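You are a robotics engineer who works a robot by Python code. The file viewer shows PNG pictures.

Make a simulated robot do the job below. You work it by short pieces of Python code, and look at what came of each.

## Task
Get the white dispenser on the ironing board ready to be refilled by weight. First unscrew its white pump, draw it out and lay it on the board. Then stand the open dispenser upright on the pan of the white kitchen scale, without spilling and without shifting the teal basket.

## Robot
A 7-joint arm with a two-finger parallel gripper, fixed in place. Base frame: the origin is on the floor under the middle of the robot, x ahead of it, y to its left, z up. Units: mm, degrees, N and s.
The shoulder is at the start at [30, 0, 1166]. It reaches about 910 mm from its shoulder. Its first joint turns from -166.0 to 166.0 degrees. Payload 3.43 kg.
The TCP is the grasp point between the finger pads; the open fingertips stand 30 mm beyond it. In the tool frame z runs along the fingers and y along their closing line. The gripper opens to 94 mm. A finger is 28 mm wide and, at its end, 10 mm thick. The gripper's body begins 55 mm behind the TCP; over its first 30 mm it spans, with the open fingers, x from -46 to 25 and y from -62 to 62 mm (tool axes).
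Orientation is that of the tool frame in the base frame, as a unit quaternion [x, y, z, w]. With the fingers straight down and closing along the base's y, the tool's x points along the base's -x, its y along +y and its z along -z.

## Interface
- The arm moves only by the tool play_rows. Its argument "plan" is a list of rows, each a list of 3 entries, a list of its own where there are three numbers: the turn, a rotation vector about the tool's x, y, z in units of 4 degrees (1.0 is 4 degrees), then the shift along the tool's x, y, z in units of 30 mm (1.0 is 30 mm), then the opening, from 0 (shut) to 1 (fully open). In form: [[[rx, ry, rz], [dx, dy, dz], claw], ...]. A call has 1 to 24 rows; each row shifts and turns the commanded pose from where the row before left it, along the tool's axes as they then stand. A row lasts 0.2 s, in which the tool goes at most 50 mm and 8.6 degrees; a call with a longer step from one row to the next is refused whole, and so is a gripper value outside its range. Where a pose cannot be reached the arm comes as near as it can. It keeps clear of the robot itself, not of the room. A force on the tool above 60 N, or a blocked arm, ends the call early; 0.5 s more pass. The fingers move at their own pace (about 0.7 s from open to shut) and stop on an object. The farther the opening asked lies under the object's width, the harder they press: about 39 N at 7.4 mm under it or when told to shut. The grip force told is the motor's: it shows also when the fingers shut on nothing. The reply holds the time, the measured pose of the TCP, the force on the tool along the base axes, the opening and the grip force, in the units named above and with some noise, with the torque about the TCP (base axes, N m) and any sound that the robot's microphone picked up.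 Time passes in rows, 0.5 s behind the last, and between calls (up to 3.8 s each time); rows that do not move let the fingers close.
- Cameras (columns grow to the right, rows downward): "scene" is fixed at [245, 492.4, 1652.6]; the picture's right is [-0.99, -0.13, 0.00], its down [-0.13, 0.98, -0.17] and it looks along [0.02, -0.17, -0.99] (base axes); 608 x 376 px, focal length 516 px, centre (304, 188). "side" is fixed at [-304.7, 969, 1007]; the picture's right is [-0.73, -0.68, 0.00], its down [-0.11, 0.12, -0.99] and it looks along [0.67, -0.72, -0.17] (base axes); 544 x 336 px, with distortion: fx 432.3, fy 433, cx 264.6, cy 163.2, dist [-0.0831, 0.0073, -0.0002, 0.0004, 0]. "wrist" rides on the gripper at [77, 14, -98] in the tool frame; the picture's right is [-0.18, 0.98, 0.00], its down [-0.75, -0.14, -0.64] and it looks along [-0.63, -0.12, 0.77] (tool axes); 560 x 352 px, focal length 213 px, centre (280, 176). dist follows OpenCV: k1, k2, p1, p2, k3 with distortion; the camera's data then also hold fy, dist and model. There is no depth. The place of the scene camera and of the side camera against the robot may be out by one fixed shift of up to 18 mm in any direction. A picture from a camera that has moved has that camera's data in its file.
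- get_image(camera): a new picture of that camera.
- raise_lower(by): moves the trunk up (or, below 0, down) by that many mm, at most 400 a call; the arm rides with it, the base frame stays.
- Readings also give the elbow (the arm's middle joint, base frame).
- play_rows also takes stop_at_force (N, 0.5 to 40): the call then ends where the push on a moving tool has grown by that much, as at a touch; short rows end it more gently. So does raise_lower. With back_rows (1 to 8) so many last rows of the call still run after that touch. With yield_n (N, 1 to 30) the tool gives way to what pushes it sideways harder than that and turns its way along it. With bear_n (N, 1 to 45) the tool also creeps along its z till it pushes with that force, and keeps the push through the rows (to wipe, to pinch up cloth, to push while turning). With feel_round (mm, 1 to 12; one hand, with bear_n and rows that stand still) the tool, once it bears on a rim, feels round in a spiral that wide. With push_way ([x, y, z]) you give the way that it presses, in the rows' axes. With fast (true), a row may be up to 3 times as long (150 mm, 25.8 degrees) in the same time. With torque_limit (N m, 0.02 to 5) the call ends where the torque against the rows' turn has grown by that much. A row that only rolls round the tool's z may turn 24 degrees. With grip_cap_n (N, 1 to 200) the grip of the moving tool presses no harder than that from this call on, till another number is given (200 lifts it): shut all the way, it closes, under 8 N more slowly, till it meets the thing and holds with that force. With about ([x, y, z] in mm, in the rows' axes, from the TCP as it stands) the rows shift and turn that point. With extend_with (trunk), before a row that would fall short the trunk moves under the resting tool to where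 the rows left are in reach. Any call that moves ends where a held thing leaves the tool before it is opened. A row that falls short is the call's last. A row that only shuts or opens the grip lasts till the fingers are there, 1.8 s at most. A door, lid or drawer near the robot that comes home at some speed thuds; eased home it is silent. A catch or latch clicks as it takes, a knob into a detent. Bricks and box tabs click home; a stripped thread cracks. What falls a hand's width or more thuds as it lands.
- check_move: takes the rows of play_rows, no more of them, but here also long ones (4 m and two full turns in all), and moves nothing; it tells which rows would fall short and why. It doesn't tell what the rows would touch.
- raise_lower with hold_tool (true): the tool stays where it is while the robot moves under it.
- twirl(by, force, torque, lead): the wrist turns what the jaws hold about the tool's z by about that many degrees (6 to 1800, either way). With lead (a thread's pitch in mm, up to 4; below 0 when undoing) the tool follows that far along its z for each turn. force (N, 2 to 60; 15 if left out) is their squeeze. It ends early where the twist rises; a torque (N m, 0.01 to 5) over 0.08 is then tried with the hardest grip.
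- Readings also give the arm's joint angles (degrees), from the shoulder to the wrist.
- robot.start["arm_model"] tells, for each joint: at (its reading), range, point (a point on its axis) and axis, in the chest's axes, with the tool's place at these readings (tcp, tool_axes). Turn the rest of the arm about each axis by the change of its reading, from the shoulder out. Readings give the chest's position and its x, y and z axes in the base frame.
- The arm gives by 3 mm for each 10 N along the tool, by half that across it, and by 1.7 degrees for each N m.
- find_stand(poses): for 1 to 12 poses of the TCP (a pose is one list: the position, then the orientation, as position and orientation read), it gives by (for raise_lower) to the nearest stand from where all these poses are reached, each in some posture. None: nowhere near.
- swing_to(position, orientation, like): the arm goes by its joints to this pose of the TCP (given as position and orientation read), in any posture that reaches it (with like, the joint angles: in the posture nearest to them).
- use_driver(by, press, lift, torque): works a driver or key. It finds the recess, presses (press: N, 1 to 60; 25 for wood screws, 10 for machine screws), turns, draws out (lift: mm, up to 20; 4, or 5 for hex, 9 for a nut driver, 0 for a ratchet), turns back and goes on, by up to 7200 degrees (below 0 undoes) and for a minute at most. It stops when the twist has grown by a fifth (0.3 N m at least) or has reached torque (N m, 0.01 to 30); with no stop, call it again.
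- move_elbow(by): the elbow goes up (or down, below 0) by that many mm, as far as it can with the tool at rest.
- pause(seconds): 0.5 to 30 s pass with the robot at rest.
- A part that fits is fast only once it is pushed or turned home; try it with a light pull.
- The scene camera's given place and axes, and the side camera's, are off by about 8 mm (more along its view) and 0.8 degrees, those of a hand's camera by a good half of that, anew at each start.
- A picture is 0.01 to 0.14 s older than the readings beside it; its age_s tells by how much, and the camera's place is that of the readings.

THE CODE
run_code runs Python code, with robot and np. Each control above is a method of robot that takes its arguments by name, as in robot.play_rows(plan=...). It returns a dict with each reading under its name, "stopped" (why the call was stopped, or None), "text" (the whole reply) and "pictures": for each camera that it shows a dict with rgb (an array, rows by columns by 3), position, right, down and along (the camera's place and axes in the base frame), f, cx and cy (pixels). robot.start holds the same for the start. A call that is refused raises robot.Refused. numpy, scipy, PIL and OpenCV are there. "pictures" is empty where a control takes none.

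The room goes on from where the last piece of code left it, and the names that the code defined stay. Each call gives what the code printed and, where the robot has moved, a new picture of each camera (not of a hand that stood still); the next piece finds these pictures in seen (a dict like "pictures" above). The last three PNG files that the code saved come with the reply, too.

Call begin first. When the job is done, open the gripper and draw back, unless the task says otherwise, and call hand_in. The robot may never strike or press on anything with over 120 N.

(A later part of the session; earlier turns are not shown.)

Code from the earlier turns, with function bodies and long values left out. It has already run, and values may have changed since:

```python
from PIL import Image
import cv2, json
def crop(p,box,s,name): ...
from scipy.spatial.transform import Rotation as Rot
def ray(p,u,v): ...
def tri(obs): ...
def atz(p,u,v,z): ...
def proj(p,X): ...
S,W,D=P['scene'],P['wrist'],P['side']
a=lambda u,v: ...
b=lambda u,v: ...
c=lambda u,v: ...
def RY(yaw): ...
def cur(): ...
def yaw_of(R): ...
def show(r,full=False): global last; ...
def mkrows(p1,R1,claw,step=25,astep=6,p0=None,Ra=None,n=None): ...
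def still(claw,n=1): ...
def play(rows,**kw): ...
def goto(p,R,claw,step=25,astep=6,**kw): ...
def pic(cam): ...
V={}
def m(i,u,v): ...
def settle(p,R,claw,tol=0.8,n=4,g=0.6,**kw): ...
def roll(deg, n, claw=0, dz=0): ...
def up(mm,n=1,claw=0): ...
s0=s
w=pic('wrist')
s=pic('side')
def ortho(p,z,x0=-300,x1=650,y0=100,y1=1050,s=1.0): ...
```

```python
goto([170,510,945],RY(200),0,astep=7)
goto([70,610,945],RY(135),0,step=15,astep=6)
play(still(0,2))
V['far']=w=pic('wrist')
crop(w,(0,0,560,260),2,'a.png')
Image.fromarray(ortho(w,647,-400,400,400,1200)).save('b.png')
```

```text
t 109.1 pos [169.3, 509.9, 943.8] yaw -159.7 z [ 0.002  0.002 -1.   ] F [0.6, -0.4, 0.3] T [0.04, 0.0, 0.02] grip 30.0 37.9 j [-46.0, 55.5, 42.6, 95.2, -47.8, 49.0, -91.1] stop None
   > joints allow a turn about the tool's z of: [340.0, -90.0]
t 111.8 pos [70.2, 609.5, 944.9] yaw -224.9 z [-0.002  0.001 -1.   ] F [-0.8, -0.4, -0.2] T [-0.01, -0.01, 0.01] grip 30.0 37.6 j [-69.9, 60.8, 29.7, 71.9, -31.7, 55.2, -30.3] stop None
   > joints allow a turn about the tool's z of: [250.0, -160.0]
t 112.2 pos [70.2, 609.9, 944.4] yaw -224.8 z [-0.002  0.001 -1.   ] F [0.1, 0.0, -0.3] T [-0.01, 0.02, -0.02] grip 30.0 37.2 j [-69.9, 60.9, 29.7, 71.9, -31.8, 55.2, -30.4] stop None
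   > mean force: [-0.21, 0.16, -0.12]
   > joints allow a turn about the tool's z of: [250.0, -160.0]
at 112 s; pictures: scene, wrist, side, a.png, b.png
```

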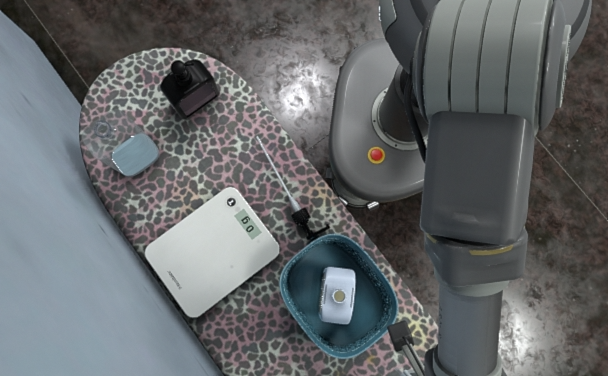

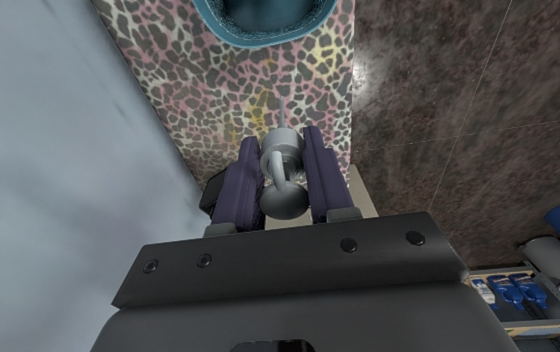

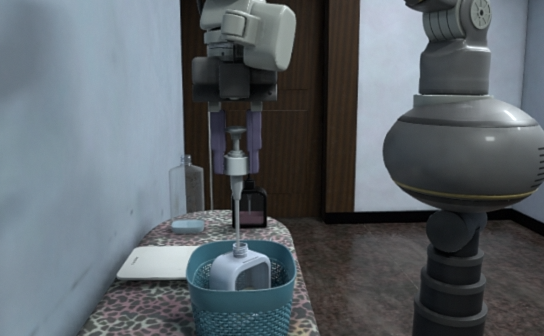

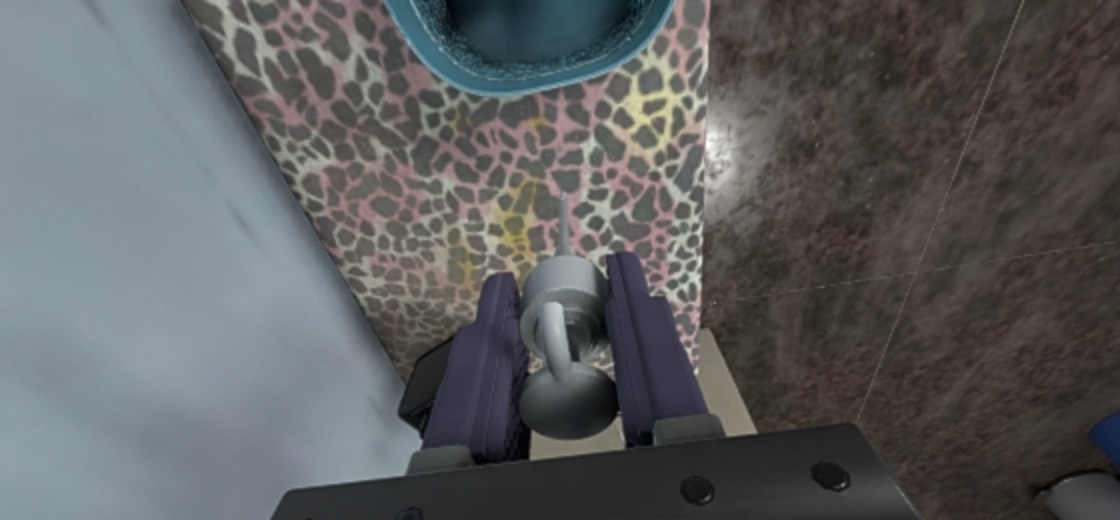

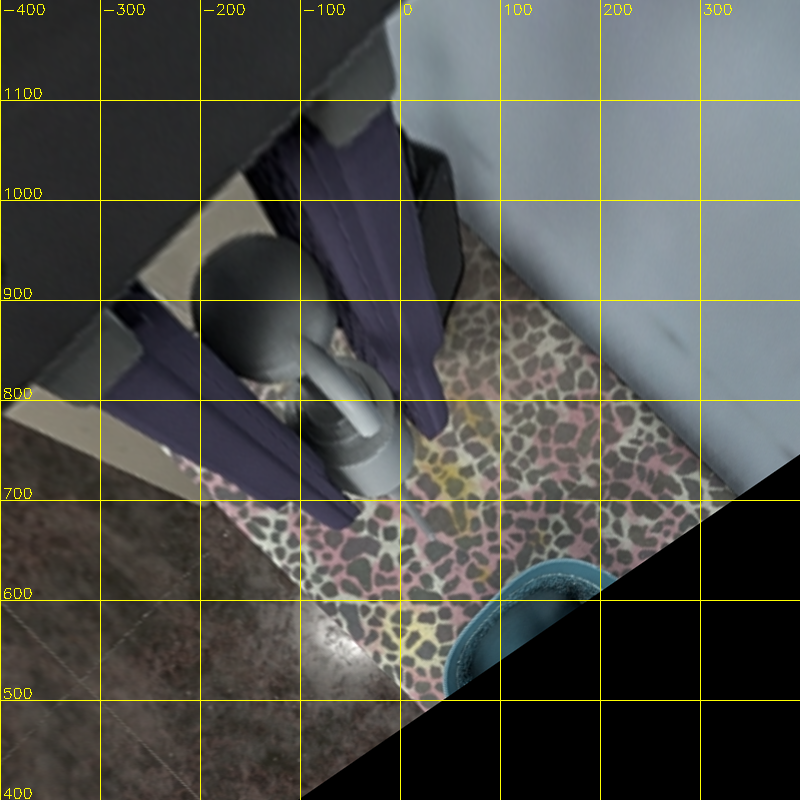

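```python
nv=np.array([1,1,0])/2**.5; tv=np.array([-1,1,0])/2**.5; zv=np.array([0,0,1.])
RL=RY(225)*Rot.from_euler('y',35,degrees=True)
zt=RL.as_matrix()[:,2];print(zt,RL.as_matrix()[:,0])
tip=590*nv+460*tv
pA=tip+800*zv-134*zt; pB=tip+680*zv-134*zt
rows=mkrows(pA,RL,0,step=15,astep=5)
rows2=mkrows(pB,RL,0,step=15,p0=pA,Ra=RL)
print(len(rows),robot.check_move(plan=mkrows(pA,RL,0,n=8)+mkrows(pB,RL,0,p0=pA,Ra=RL,n=3)+mkrows(tip-113*nv+660*zv-21*zt,RL,0,p0=pB,Ra=RL,n=3))['text'])
play(rows); play(rows2+still(0,3))
w=pic('wrist');s=pic('side')
crop(w,(100,0,460,260),3,'a.png');crop(s,(100,136,400,336),4,'b.png')
```

```text
[ 0.40557979  0.40557979 -0.81915204] [0.57922797 0.57922797 0.57357644]
20 every row is in reach
t 116.8 pos [37.4, 688.8, 910.2] yaw -135.5 z [ 0.411  0.4   -0.819] F [0.2, -0.4, -0.9] T [0.02, -0.02, -0.04] grip 30.0 37.8 j [-86.1, 66.6, 20.3, 69.6, -74.1, 44.8, -77.9] stop None
   > joints allow a turn about the tool's z of: [320.0, -90.0]
t 119.1 pos [39.3, 688.4, 789.2] yaw -135.4 z [ 0.409  0.401 -0.82 ] F [-0.5, -0.5, -0.4] T [-0.02, 0.0, 0.0] grip 30.0 37.6 j [-89.2, 81.2, 15.8, 59.7, -78.1, 39.7, -72.3] stop None
   > mean force: [-0.07, 0.62, -0.33]
   > joints allow a turn about the tool's z of: [310.0, -100.0]
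at 119 s; pictures: scene, wrist, side, a.png, b.png
```

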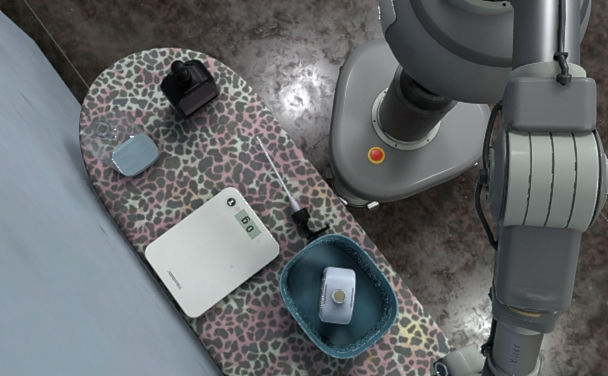

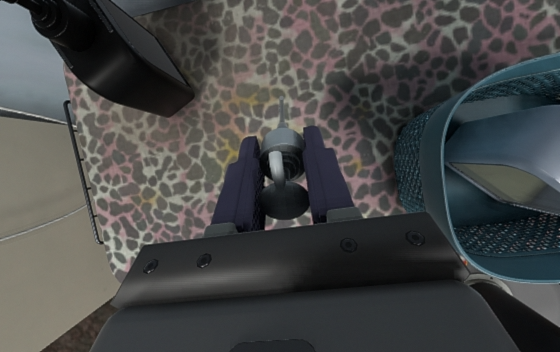

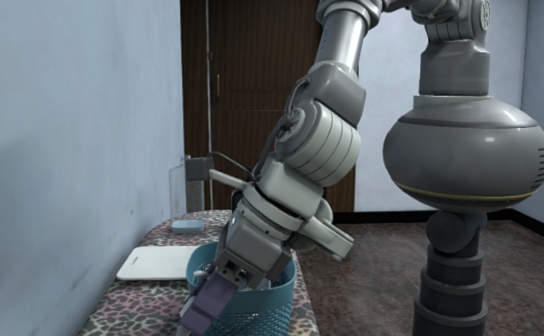

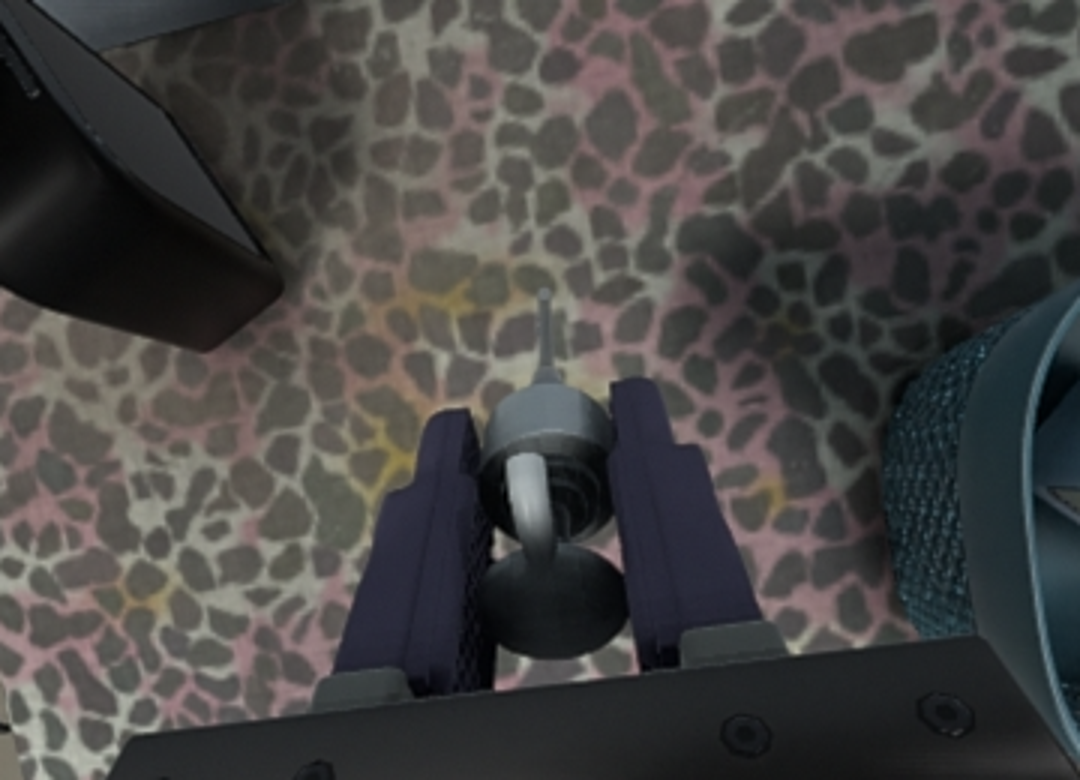

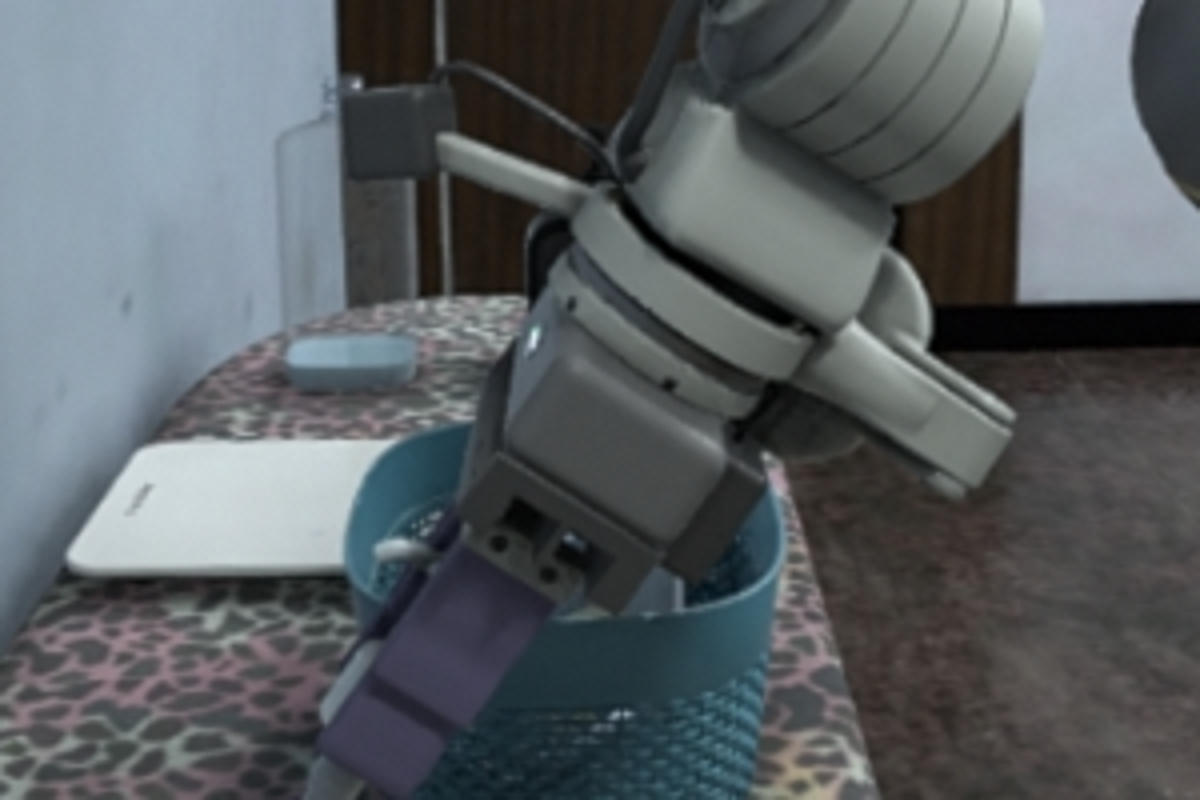

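```python
def rel(d,claw,n,R=None):
    R=R or cur()[1]
    v=R.inv().apply(np.array(d,float)/n)/30
    return [[[0,0,0],v.tolist(),claw] for _ in range(n)]
play(rel(8*tv-15*zv,0,3,RL))
r=play(rel(-36*zv,0,18,RL),stop_at_force=2.5)
play(still(0,4))
print('tip z',cur()[0]+134*zt)
w=pic('wrist')
crop(w,(180,40,380,240),5,'a.png')
```

```text
t 120.2 pos [32.8, 694.2, 775.4] yaw -135.5 z [ 0.411  0.4   -0.819] F [-0.7, -0.6, -0.9] T [-0.03, 0.0, -0.04] grip 30.0 37.8 j [-89.9, 84.6, 16.3, 55.0, -77.3, 40.4, -74.1] stop None
   > joints allow a turn about the tool's z of: [310.0, -90.0]
t 124.0 pos [32.1, 694.5, 747.7] yaw -135.4 z [ 0.409  0.401 -0.82 ] F [-0.1, -0.2, 1.0] T [0.04, -0.04, -0.01] grip 30.0 38.2 j [-90.6, 88.9, 16.1, 50.1, -77.0, 40.1, -74.9] stop stopped in row 17: the force on the tool changed by as much as was asked; the commanded pose now lies on the row's line, as far along as the tool got
   > joints allow a turn about the tool's z of: [300.0, -90.0]
   > stopped in row 17: the force on the tool changed by as much as was asked; the commanded pose now lies on the row's line, as far along as the tool got
t 125.2 pos [32.2, 694.6, 747.7] yaw -135.4 z [ 0.409  0.401 -0.82 ] F [-0.1, -0.6, 0.4] T [0.05, -0.05, 0.0] grip 30.0 37.8 j [-90.6, 88.9, 16.1, 50.1, -77.0, 40.1, -74.9] stop None
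   > mean force: [0.01, -0.23, 1.09]
   > joints allow a turn about the tool's z of: [300.0, -90.0]
tip z [ 86.54769155 748.94769155 637.93362607]
at 125 s; pictures: scene, wrist, side, a.png
```

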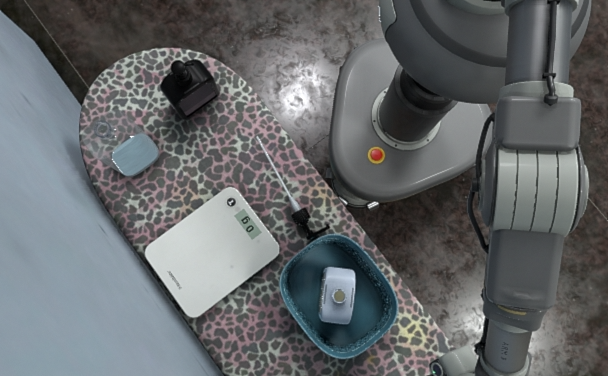

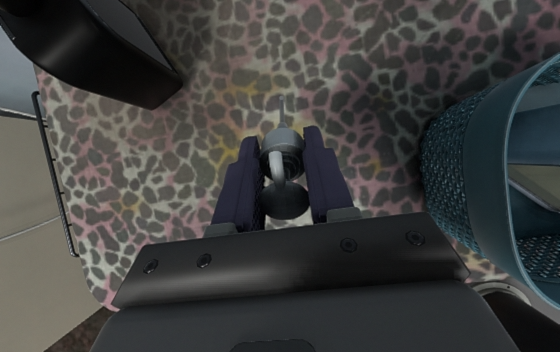

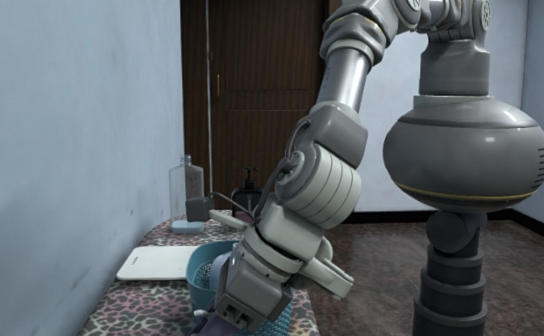

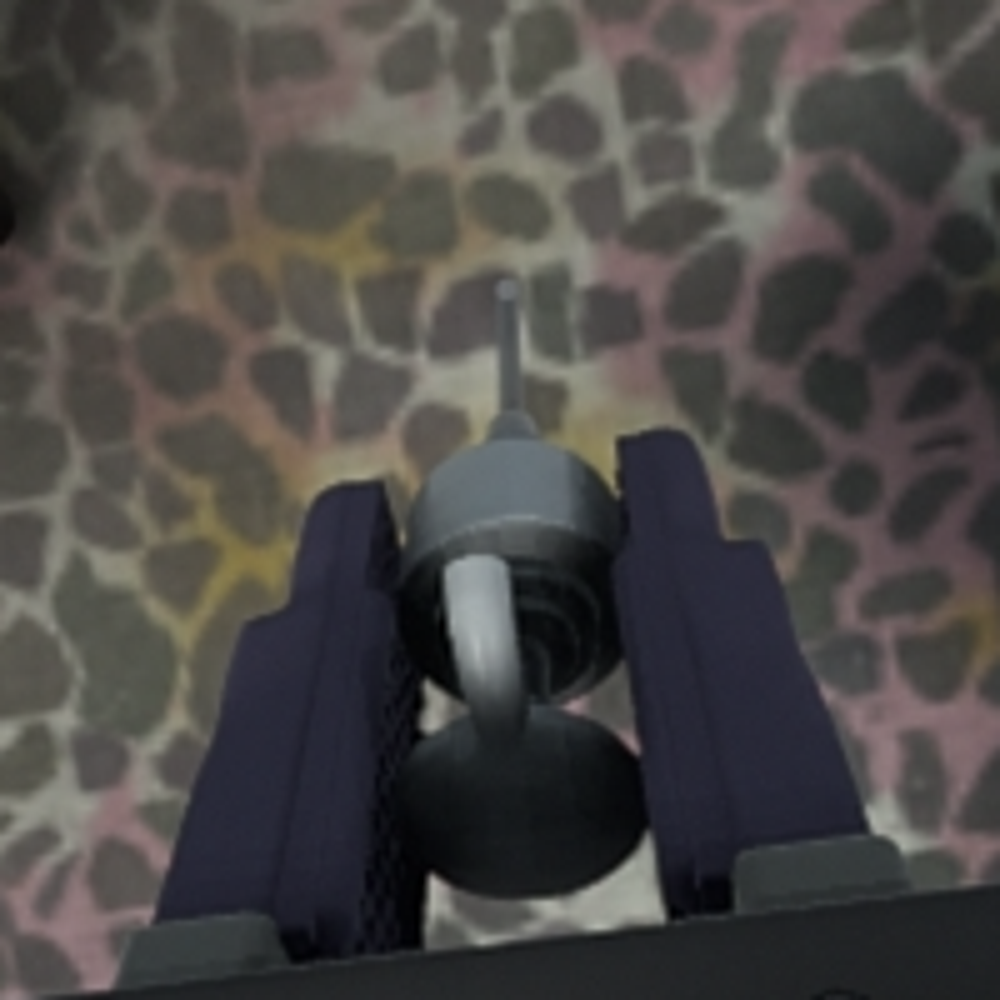

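```python
def arc(a0,a1,n,claw=0,L=113):
    rows=[];al=np.radians(np.linspace(a0,a1,n+1))
    for i in range(n):
        d=-L*(np.cos(al[i+1])-np.cos(al[i]))*nv+L*(np.sin(al[i+1])-np.sin(al[i]))*zv
        rows+=rel(d,claw,1,RL)
    return rows
print(robot.check_move(plan=arc(55,5,20))['text'])
play(still(0,4),grip_cap_n=7)
play(arc(55,40,12)+still(0,2),stop_at_force=6)
w=pic('wrist')
crop(w,(180,20,380,240),5,'a.png')
```

```text
every row is in reach
t 126.1 pos [32.1, 694.7, 747.6] yaw -135.6 z [ 0.41   0.399 -0.82 ] F [-0.2, -0.8, 1.0] T [0.04, -0.06, 0.01] grip 30.5 9.9 j [-90.6, 89.0, 16.0, 50.0, -77.0, 40.1, -74.9] stop None
   > mean force: [-0.18, -0.43, 1.06]
   > joints allow a turn about the tool's z of: [300.0, -90.0]
t 129.1 pos [16.2, 677.6, 727.3] yaw -135.5 z [ 0.412  0.406 -0.816] F [-0.9, -0.4, 3.0] T [0.16, -0.15, -0.04] grip 30.5 8.0 j [-92.9, 89.8, 13.9, 52.4, -79.1, 38.9, -68.7] stop None
   > mean force: [-0.5, -0.72, 3.47]
   > joints allow a turn about the tool's z of: [300.0, -100.0]
at 129 s; pictures: scene, wrist, side, a.png
```

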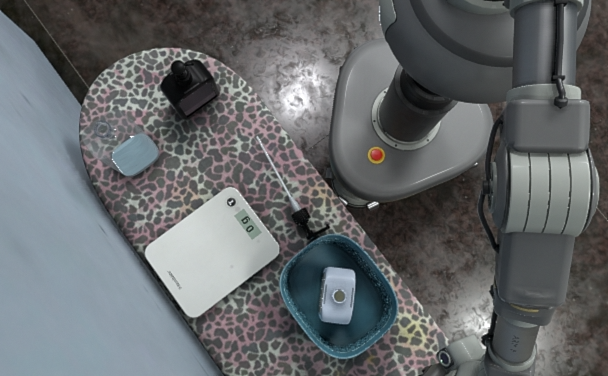

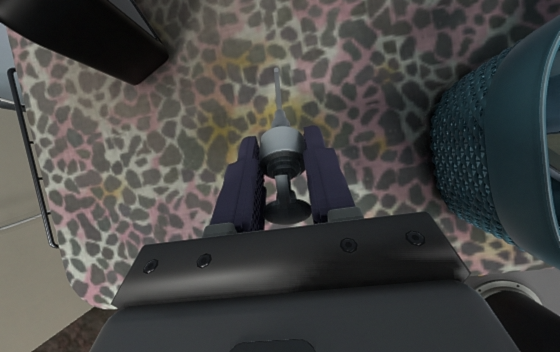

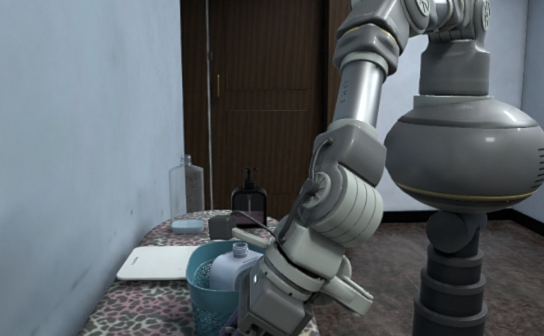

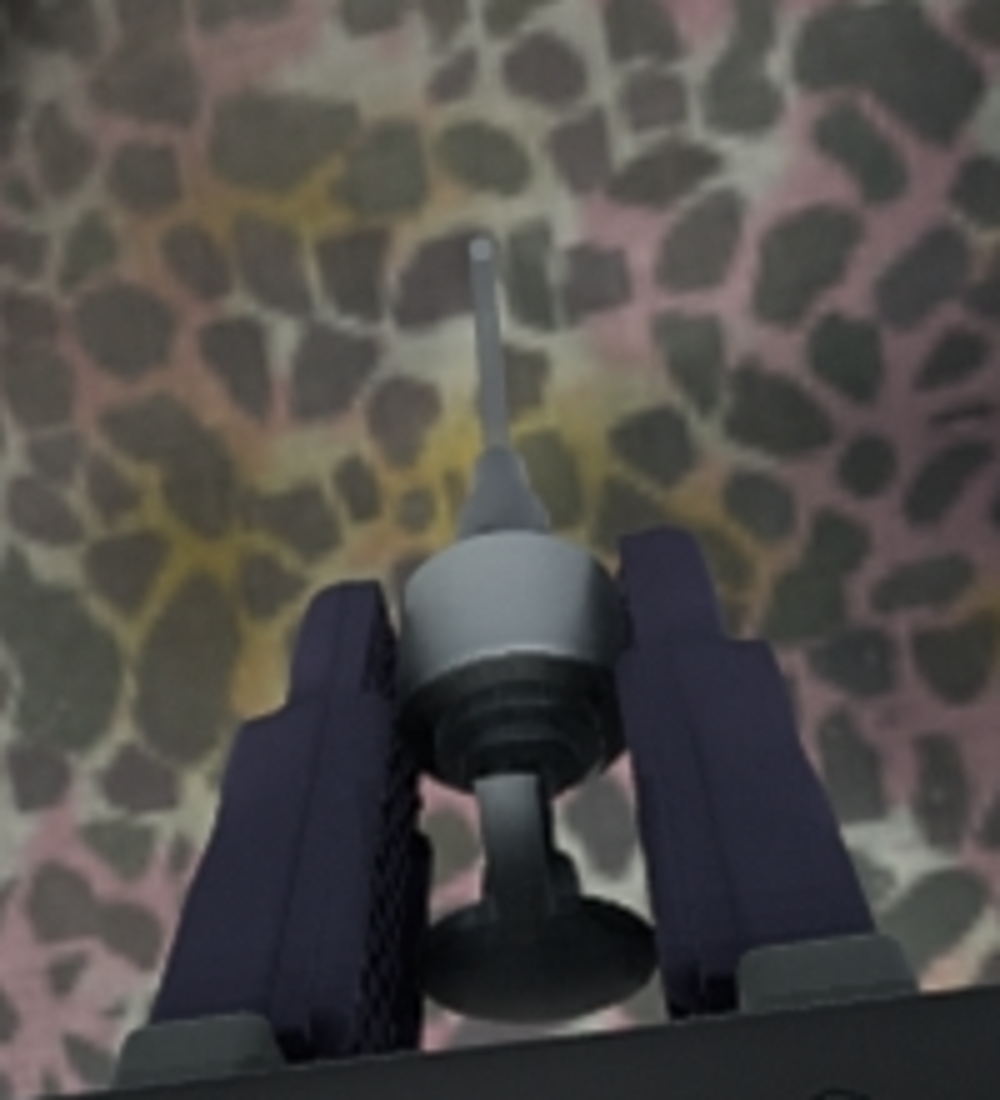

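```python
play(still(0,4),grip_cap_n=4.5)
play(arc(40,16,18)+still(0,2),stop_at_force=6)
w=pic('wrist')
crop(w,(180,0,380,240),4,'a.png')
```

```text
t 130.0 pos [16.6, 676.9, 726.1] yaw -135.3 z [ 0.411  0.404 -0.817] F [-0.1, -0.5, 1.9] T [0.05, -0.05, -0.01] grip 30.5 4.3 j [-92.9, 90.0, 14.0, 52.2, -79.0, 38.9, -69.2] stop None
   > mean force: [-0.23, -1.12, 2.58]
   > joints allow a turn about the tool's z of: [300.0, -100.0]
t 134.2 pos [0.4, 663.1, 686.2] yaw -135.3 z [ 0.414  0.405 -0.815] F [-0.6, -1.2, 1.6] T [0.05, -0.09, -0.06] grip 31.1 5.5 j [-95.4, 94.9, 12.6, 49.0, -79.8, 38.3, -65.6] stop None
   > mean force: [-0.26, -0.69, 1.53]
   > joints allow a turn about the tool's z of: [300.0, -100.0]
at 134 s; pictures: scene, wrist, side, a.png
```

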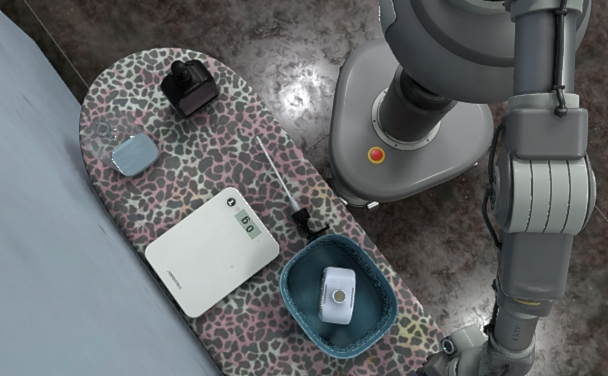

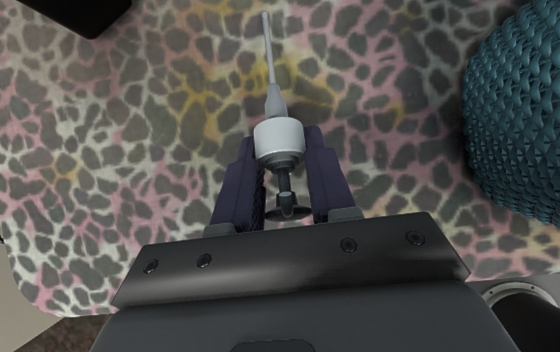

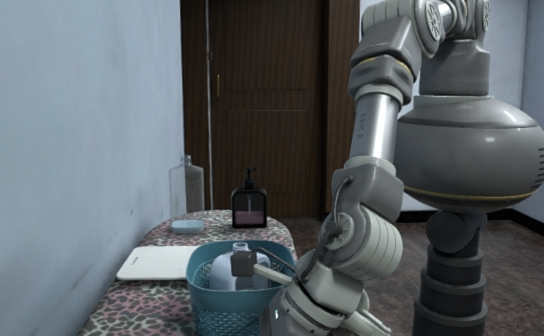

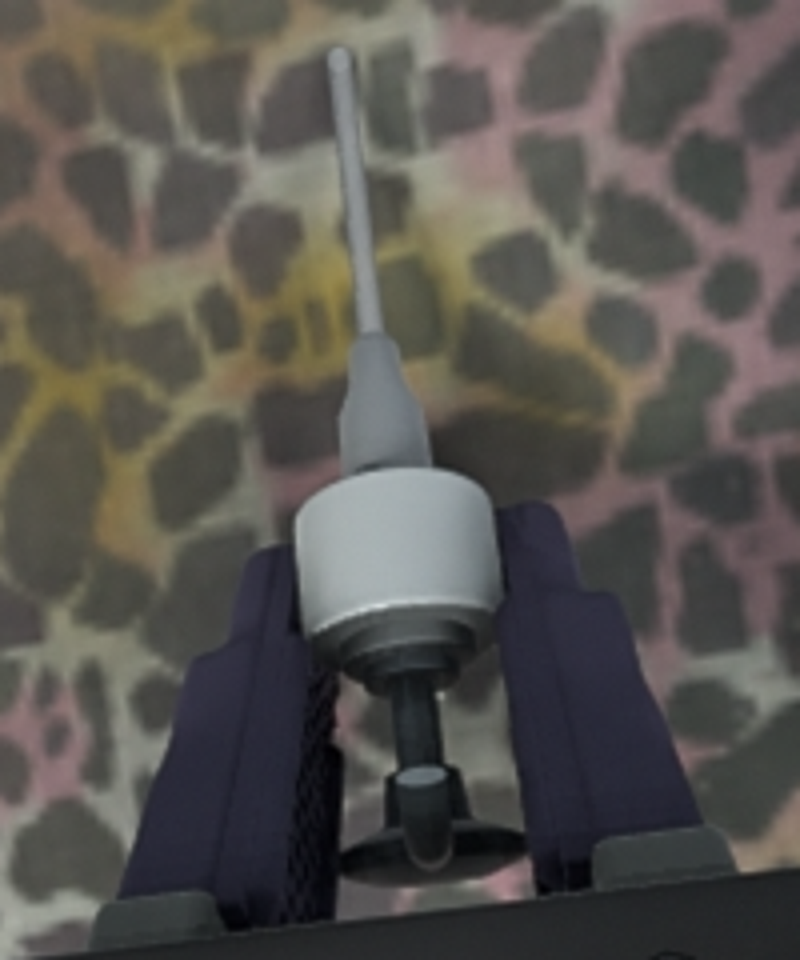

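```python
play(arc(16,6,14),stop_at_force=3)
play(still(0,3))
w=pic('wrist')
crop(w,(180,0,380,240),4,'a.png')
```

```text
t 137.3 pos [-0.2, 660.6, 672.9] yaw -135.4 z [ 0.409  0.401 -0.82 ] F [0.6, -0.3, 2.0] T [-0.01, -0.03, -0.02] grip 31.0 5.2 j [-95.6, 97.2, 12.9, 46.4, -79.3, 38.0, -66.4] stop stopped in row 13: the force on the tool changed by as much as was asked; the commanded pose now lies on the row's line, as far along as the tool got
   > joints allow a turn about the tool's z of: [290.0, -100.0]
   > stopped in row 13: the force on the tool changed by as much as was asked; the commanded pose now lies on the row's line, as far along as the tool got
t 137.9 pos [-0.2, 660.6, 672.9] yaw -135.4 z [ 0.409  0.401 -0.82 ] F [-0.6, -0.4, 1.2] T [-0.02, -0.02, -0.01] grip 31.0 5.3 j [-95.6, 97.2, 12.9, 46.4, -79.3, 38.0, -66.4] stop None
   > mean force: [0.43, -0.01, 1.47]
   > joints allow a turn about the tool's z of: [290.0, -100.0]
at 138 s; pictures: scene, wrist, side, a.png
```

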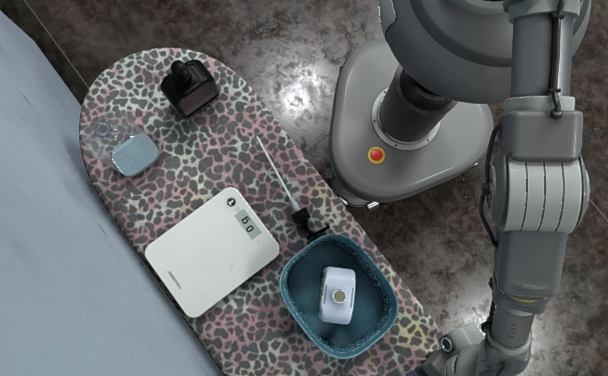

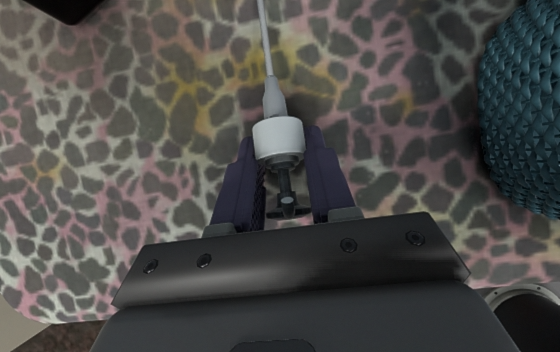

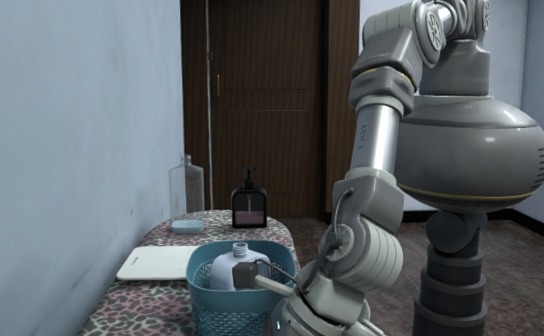

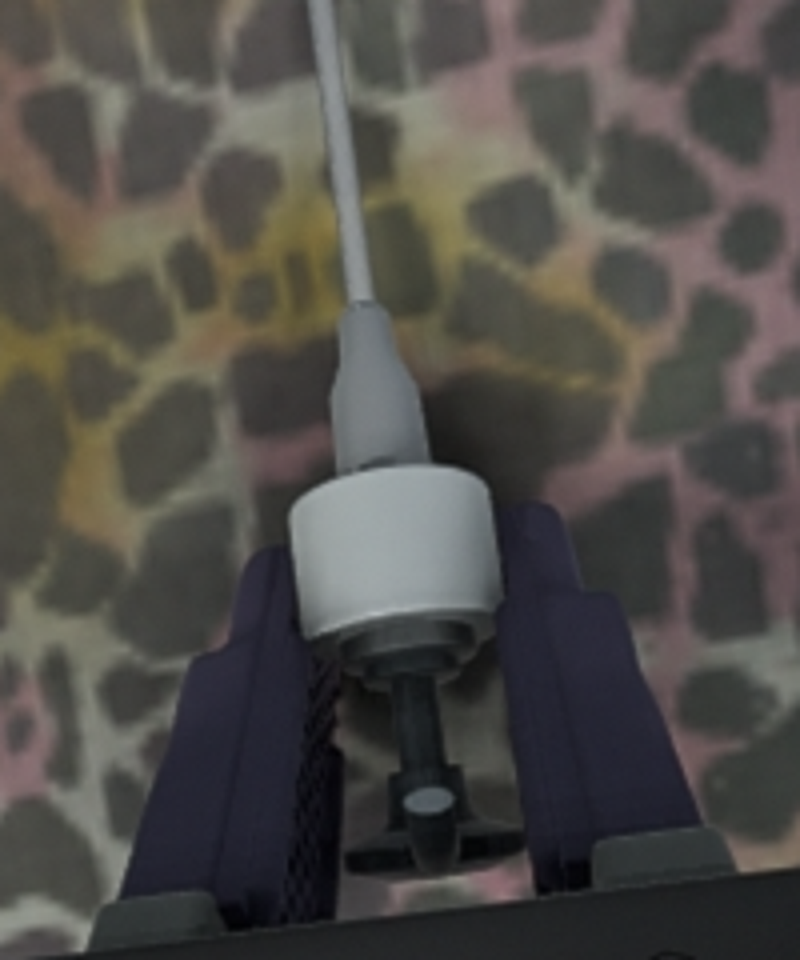

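```python
play(rel(0.7*zv,0,1,RL))
play(still(0.375,4))
w1=pic('wrist')
play(still(0.5,2)+still(0.65,2)+still(0.85,4))
w2=pic('wrist')
crop(w1,(180,0,380,240),4,'a.png');crop(w2,(180,0,380,240),4,'b.png')
```

```text
t 138.6 pos [-0.3, 660.8, 673.3] yaw -135.4 z [ 0.405  0.401 -0.822] F [0.0, 0.8, 0.1] T [0.01, -0.03, -0.04] grip 31.0 4.8 j [-95.6, 97.0, 12.9, 46.6, -79.3, 37.9, -66.3] stop None
   > joints allow a turn about the tool's z of: [290.0, -100.0]
t 139.9 pos [-0.5, 660.4, 674.0] yaw -135.4 z [ 0.405  0.401 -0.822] F [0.1, 0.7, -0.3] T [-0.04, 0.03, -0.03] grip 34.8 0.1 j [-95.6, 96.9, 12.8, 47.0, -79.4, 37.9, -66.1] stop None
   > mean force: [0.16, -0.11, -0.17]
   > joints allow a turn about the tool's z of: [290.0, -100.0]
t 142.5 pos [-0.4, 660.8, 673.6] yaw -135.4 z [ 0.407  0.4   -0.821] F [0.8, -0.7, -0.3] T [-0.02, 0.0, -0.02] grip 80.0 0.0 j [-95.5, 97.1, 13.0, 46.6, -79.2, 38.0, -66.5] stop None
   > mean force: [-0.03, 0.11, 0.01]
   > joints allow a turn about the tool's z of: [290.0, -100.0]
at 143 s; pictures: scene, wrist, side, a.png, b.png
```

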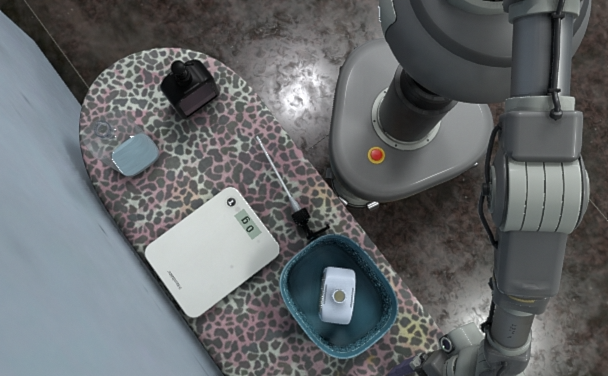

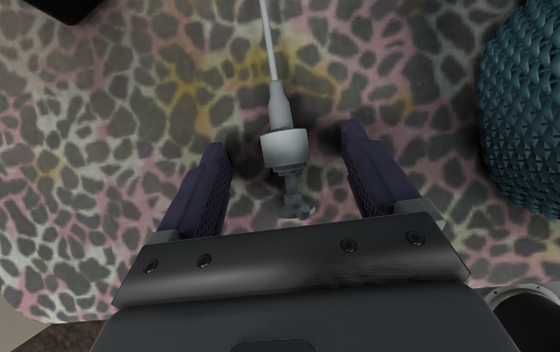

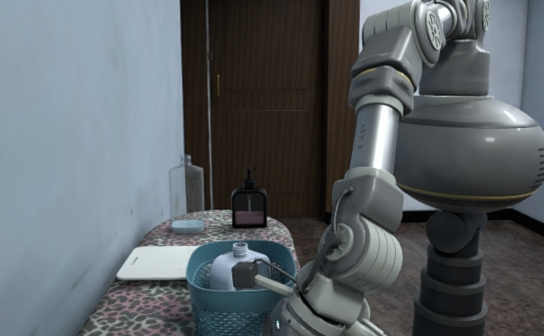

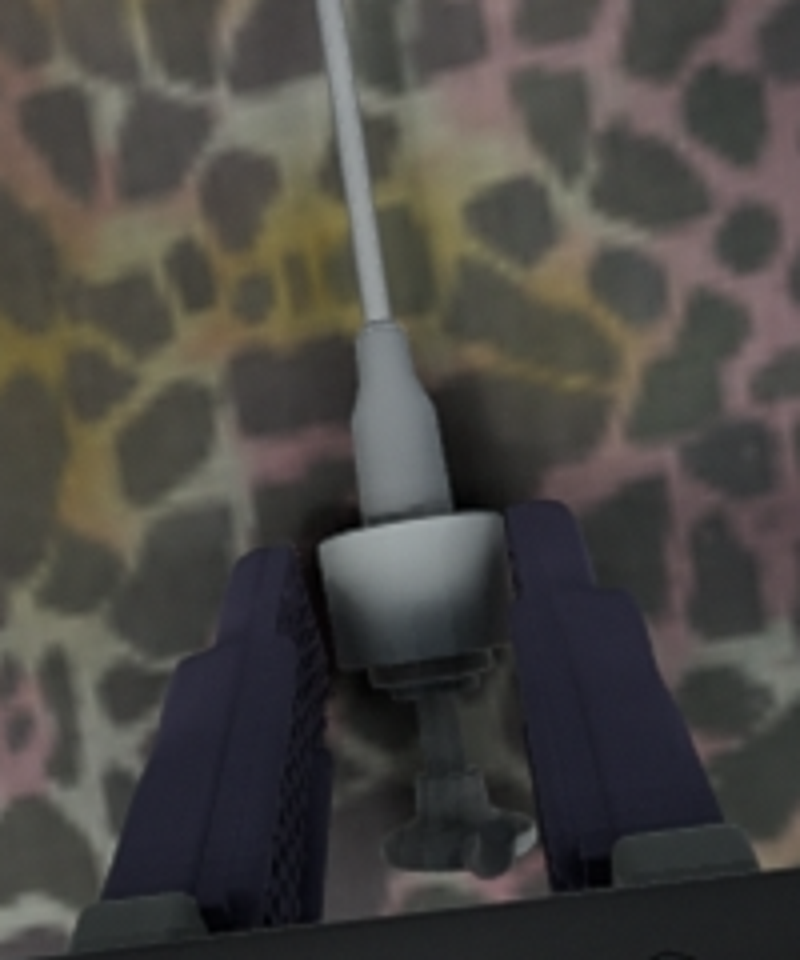

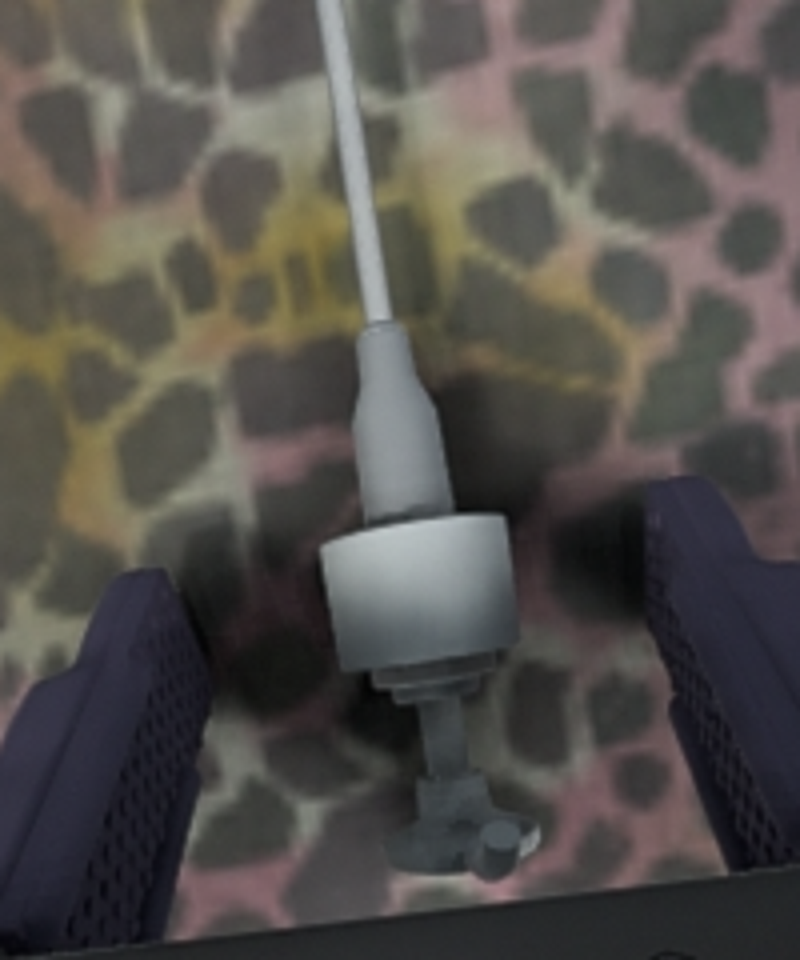

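```python
play(rel(60*zv,0.85,8,RL)+rel(110*zv,0.85,8,RL),grip_cap_n=200)
V['pump']=w=pic('wrist')
goto([120,560,880],RY(174),0.85,step=15,astep=5)
goto([170,510,830],RY(174),0.85,step=15,astep=5)
play(still(0.85,2));V['b174']=pic('wrist')
goto([170,510,830],RY(84),0.85,astep=7)
play(still(0.85,2));V['b84']=pic('wrist')
crop(V['pump'],(100,0,460,240),3,'a.png')
crop(V['b174'],(200,30,360,190),6,'b.png');crop(V['b84'],(200,30,360,190),6,'c.png')
```

```text
t 146.2 pos [0.3, 661.3, 841.9] yaw -135.5 z [ 0.408  0.4   -0.821] F [0.2, 0.1, -0.6] T [0.0, -0.04, -0.03] grip 80.0 0.0 j [-93.1, 71.1, 13.7, 72.1, -76.6, 40.2, -66.2] stop None
   > joints allow a turn about the tool's z of: [320.0, -100.0]
t 149.5 pos [116.6, 560.9, 881.1] yaw -185.5 z [ 0. -0. -1.] F [0.1, 0.0, 0.0] T [0.01, 0.02, -0.01] grip 80.0 0.0 j [-61.4, 62.8, 31.3, 83.6, -41.0, 45.1, -66.0] stop None
   > joints allow a turn about the tool's z of: [300.0, -120.0]
t 151.1 pos [174.1, 508.6, 831.0] yaw -186.2 z [ 0.002  0.004 -1.   ] F [-0.3, -0.3, 0.4] T [0.0, -0.01, 0.01] grip 80.0 0.0 j [-55.4, 64.4, 27.1, 91.3, -45.0, 35.6, -67.0] stop None
   > joints allow a turn about the tool's z of: [310.0, -120.0]
t 151.6 pos [174.3, 508.5, 830.9] yaw -186.2 z [ 0.002  0.002 -1.   ] F [0.8, 0.3, 0.1] T [0.0, 0.02, 0.02] grip 80.0 0.0 j [-55.4, 64.4, 27.1, 91.3, -45.0, 35.6, -67.0] stop None
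   > mean force: [0.08, 0.09, -0.18]
   > joints allow a turn about the tool's z of: [310.0, -120.0]
t 154.9 pos [167.6, 510.3, 830.8] yaw 84.1 z [ 0.003 -0.003 -1.   ] F [-0.5, -0.6, -0.6] T [-0.01, -0.01, 0.02] grip 80.0 0.0 j [-68.9, 60.9, 8.6, 90.9, -16.0, 29.4, 3.1] stop None
   > joints allow a turn about the tool's z of: [220.0, -210.0]
t 155.3 pos [168.0, 509.8, 831.1] yaw 84.1 z [ 0.003 -0.003 -1.   ] F [-0.7, 0.2, 0.2] T [0.01, 0.04, 0.02] grip 80.0 0.1 j [-68.7, 60.9, 8.8, 91.0, -15.9, 29.5, 3.0] stop None
   > mean force: [0.03, 0.07, 0.06]
   > joints allow a turn about the tool's z of: [220.0, -210.0]
at 155 s; pictures: scene, wrist, side, a.png, b.png, c.png
```

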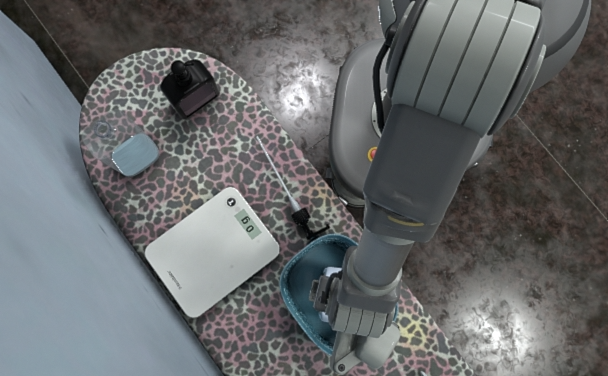

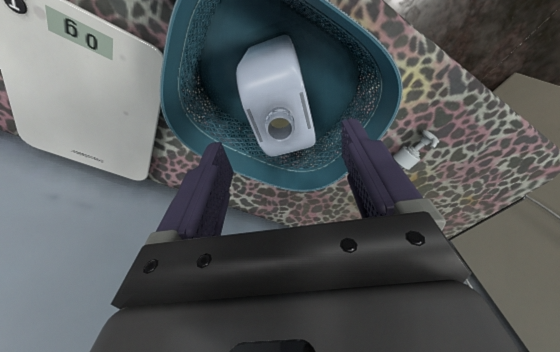

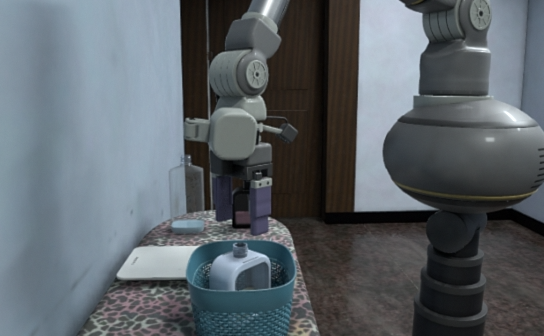

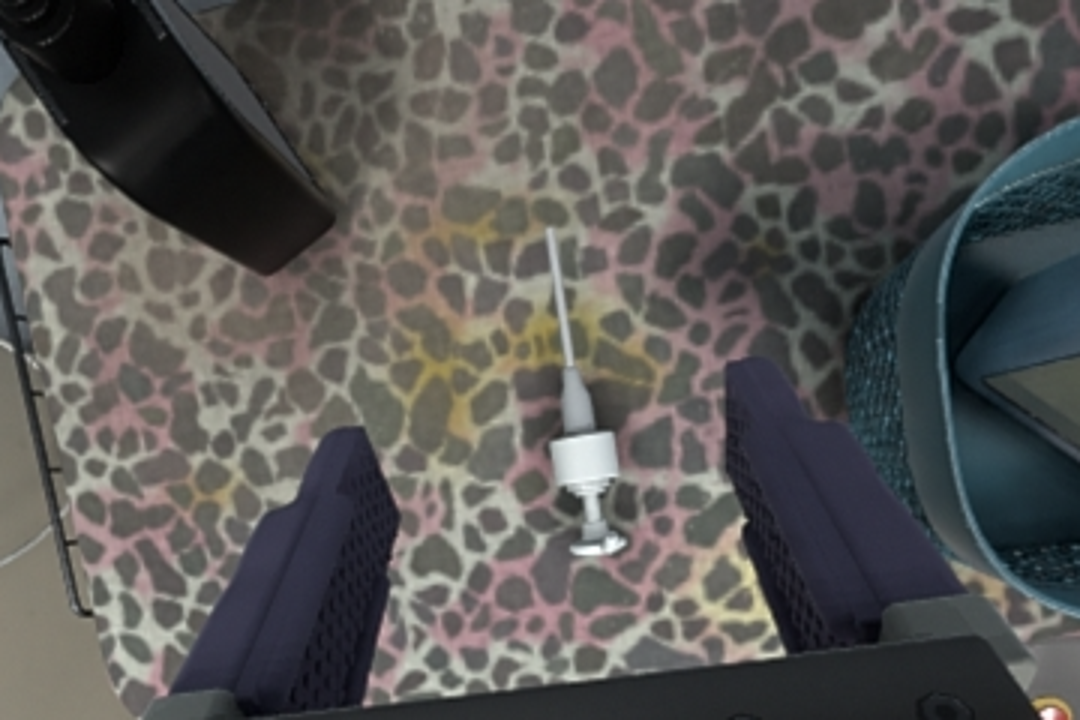

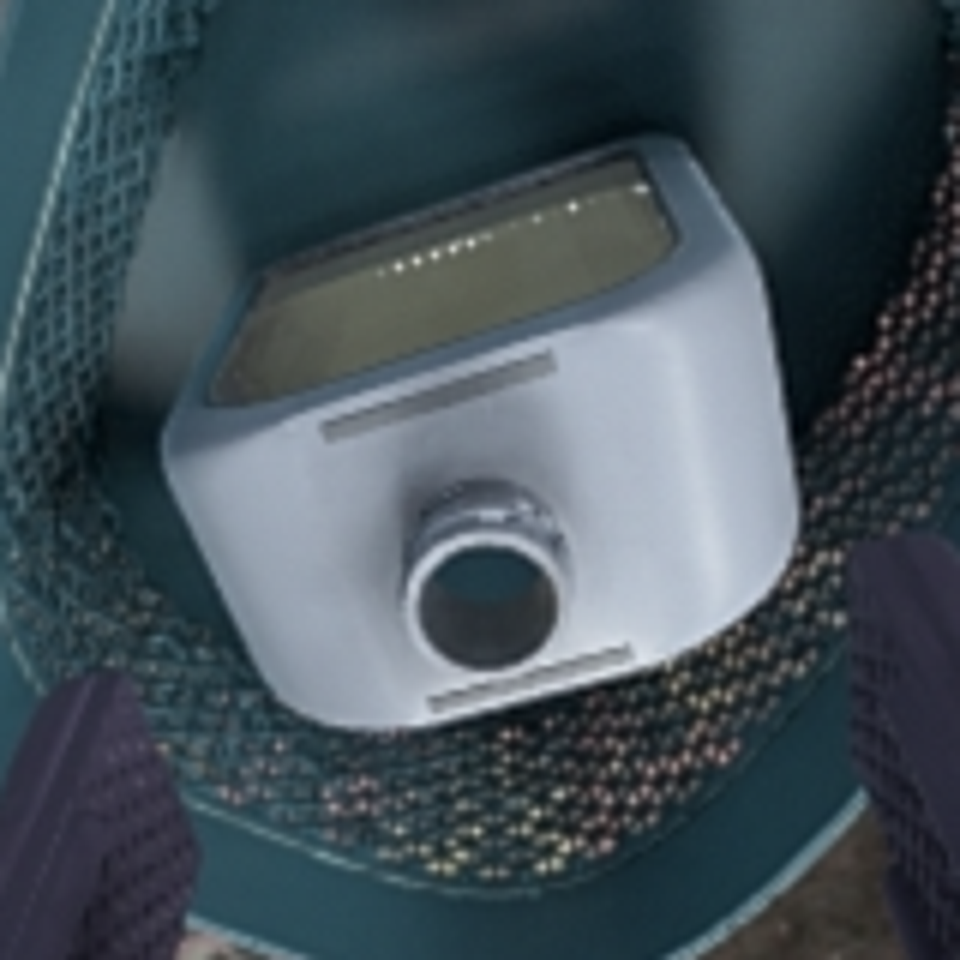

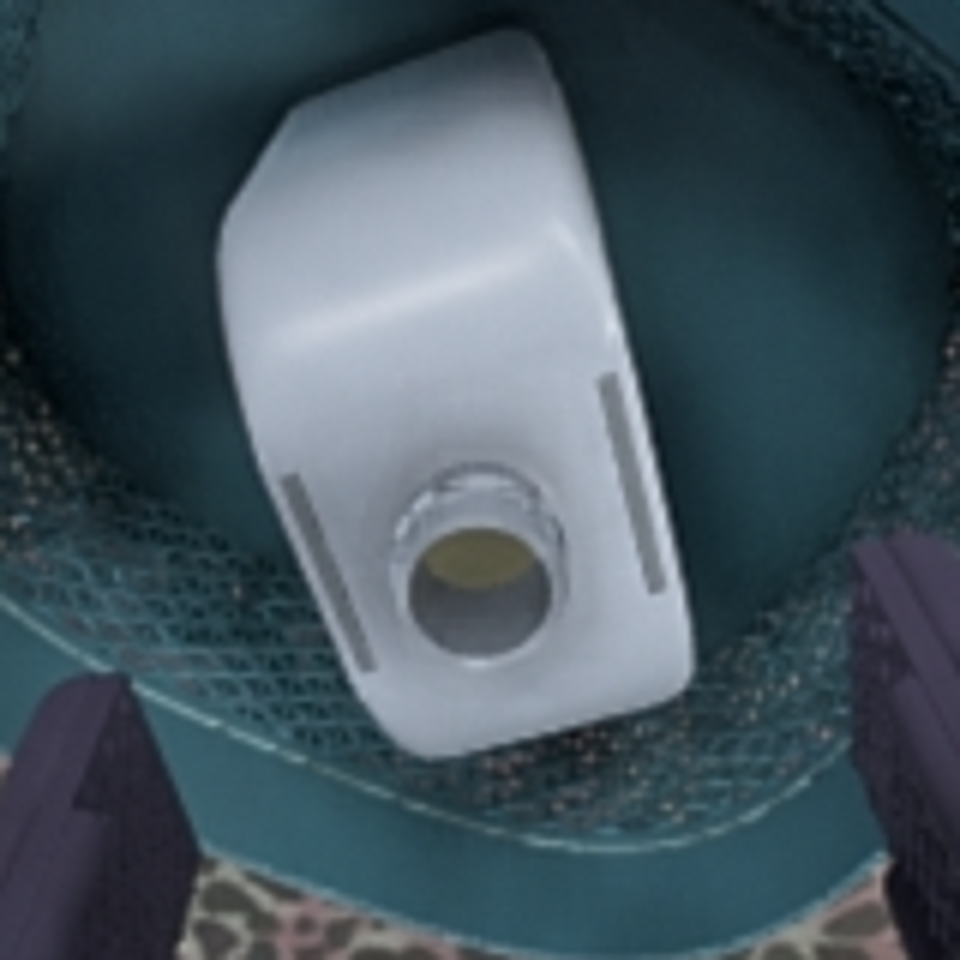

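```python
q=lambda k,u,v:(V[k],200+u/6,30+v/6)
def az(a,b): d=b-a; return round(np.degrees(np.arctan2(d[1],d[0])),1),round(np.linalg.norm(d),1)
for k,pts in (('b174',[(325,433),(555,361),(428,705),(632,654)]),('b84',[(290,477),(368,669),(607,375),(657,592)])):
    Q=[atz(*q(k,*p),754) for p in pts]
    print(k,az(Q[0],Q[1]),az(Q[2],Q[3]),np.mean(Q,0),np.linalg.norm(Q[0]+Q[1]-Q[2]-Q[3])/2)
print(tri([q('b174',488,607),q('b84',480,592)]))
Image.fromarray(np.hstack([ortho(V['b84'],662,250,650,280,680,1.6),ortho(S,658,250,650,280,680,1.6)])).save('a.png')
Image.fromarray(np.hstack([ortho(V['y36'],662,250,650,280,680,1.6),ortho(V['w1'],662,250,650,280,680,1.6)])).save('b.png')
```

```text
b174 (np.float64(-89.5), np.float64(32.7)) (np.float64(-90.3), np.float64(33.2)) [167.725 509.075 754.   ] 46.050244299026254
b84 (np.float64(90.0), np.float64(32.2)) (np.float64(90.0), np.float64(33.0)) [169.35 512.5  754.  ] 45.703938561134954
(array([169. , 509.4, 775.5]), [1.2, 1.2])
at 155 s; pictures: a.png, b.png
```

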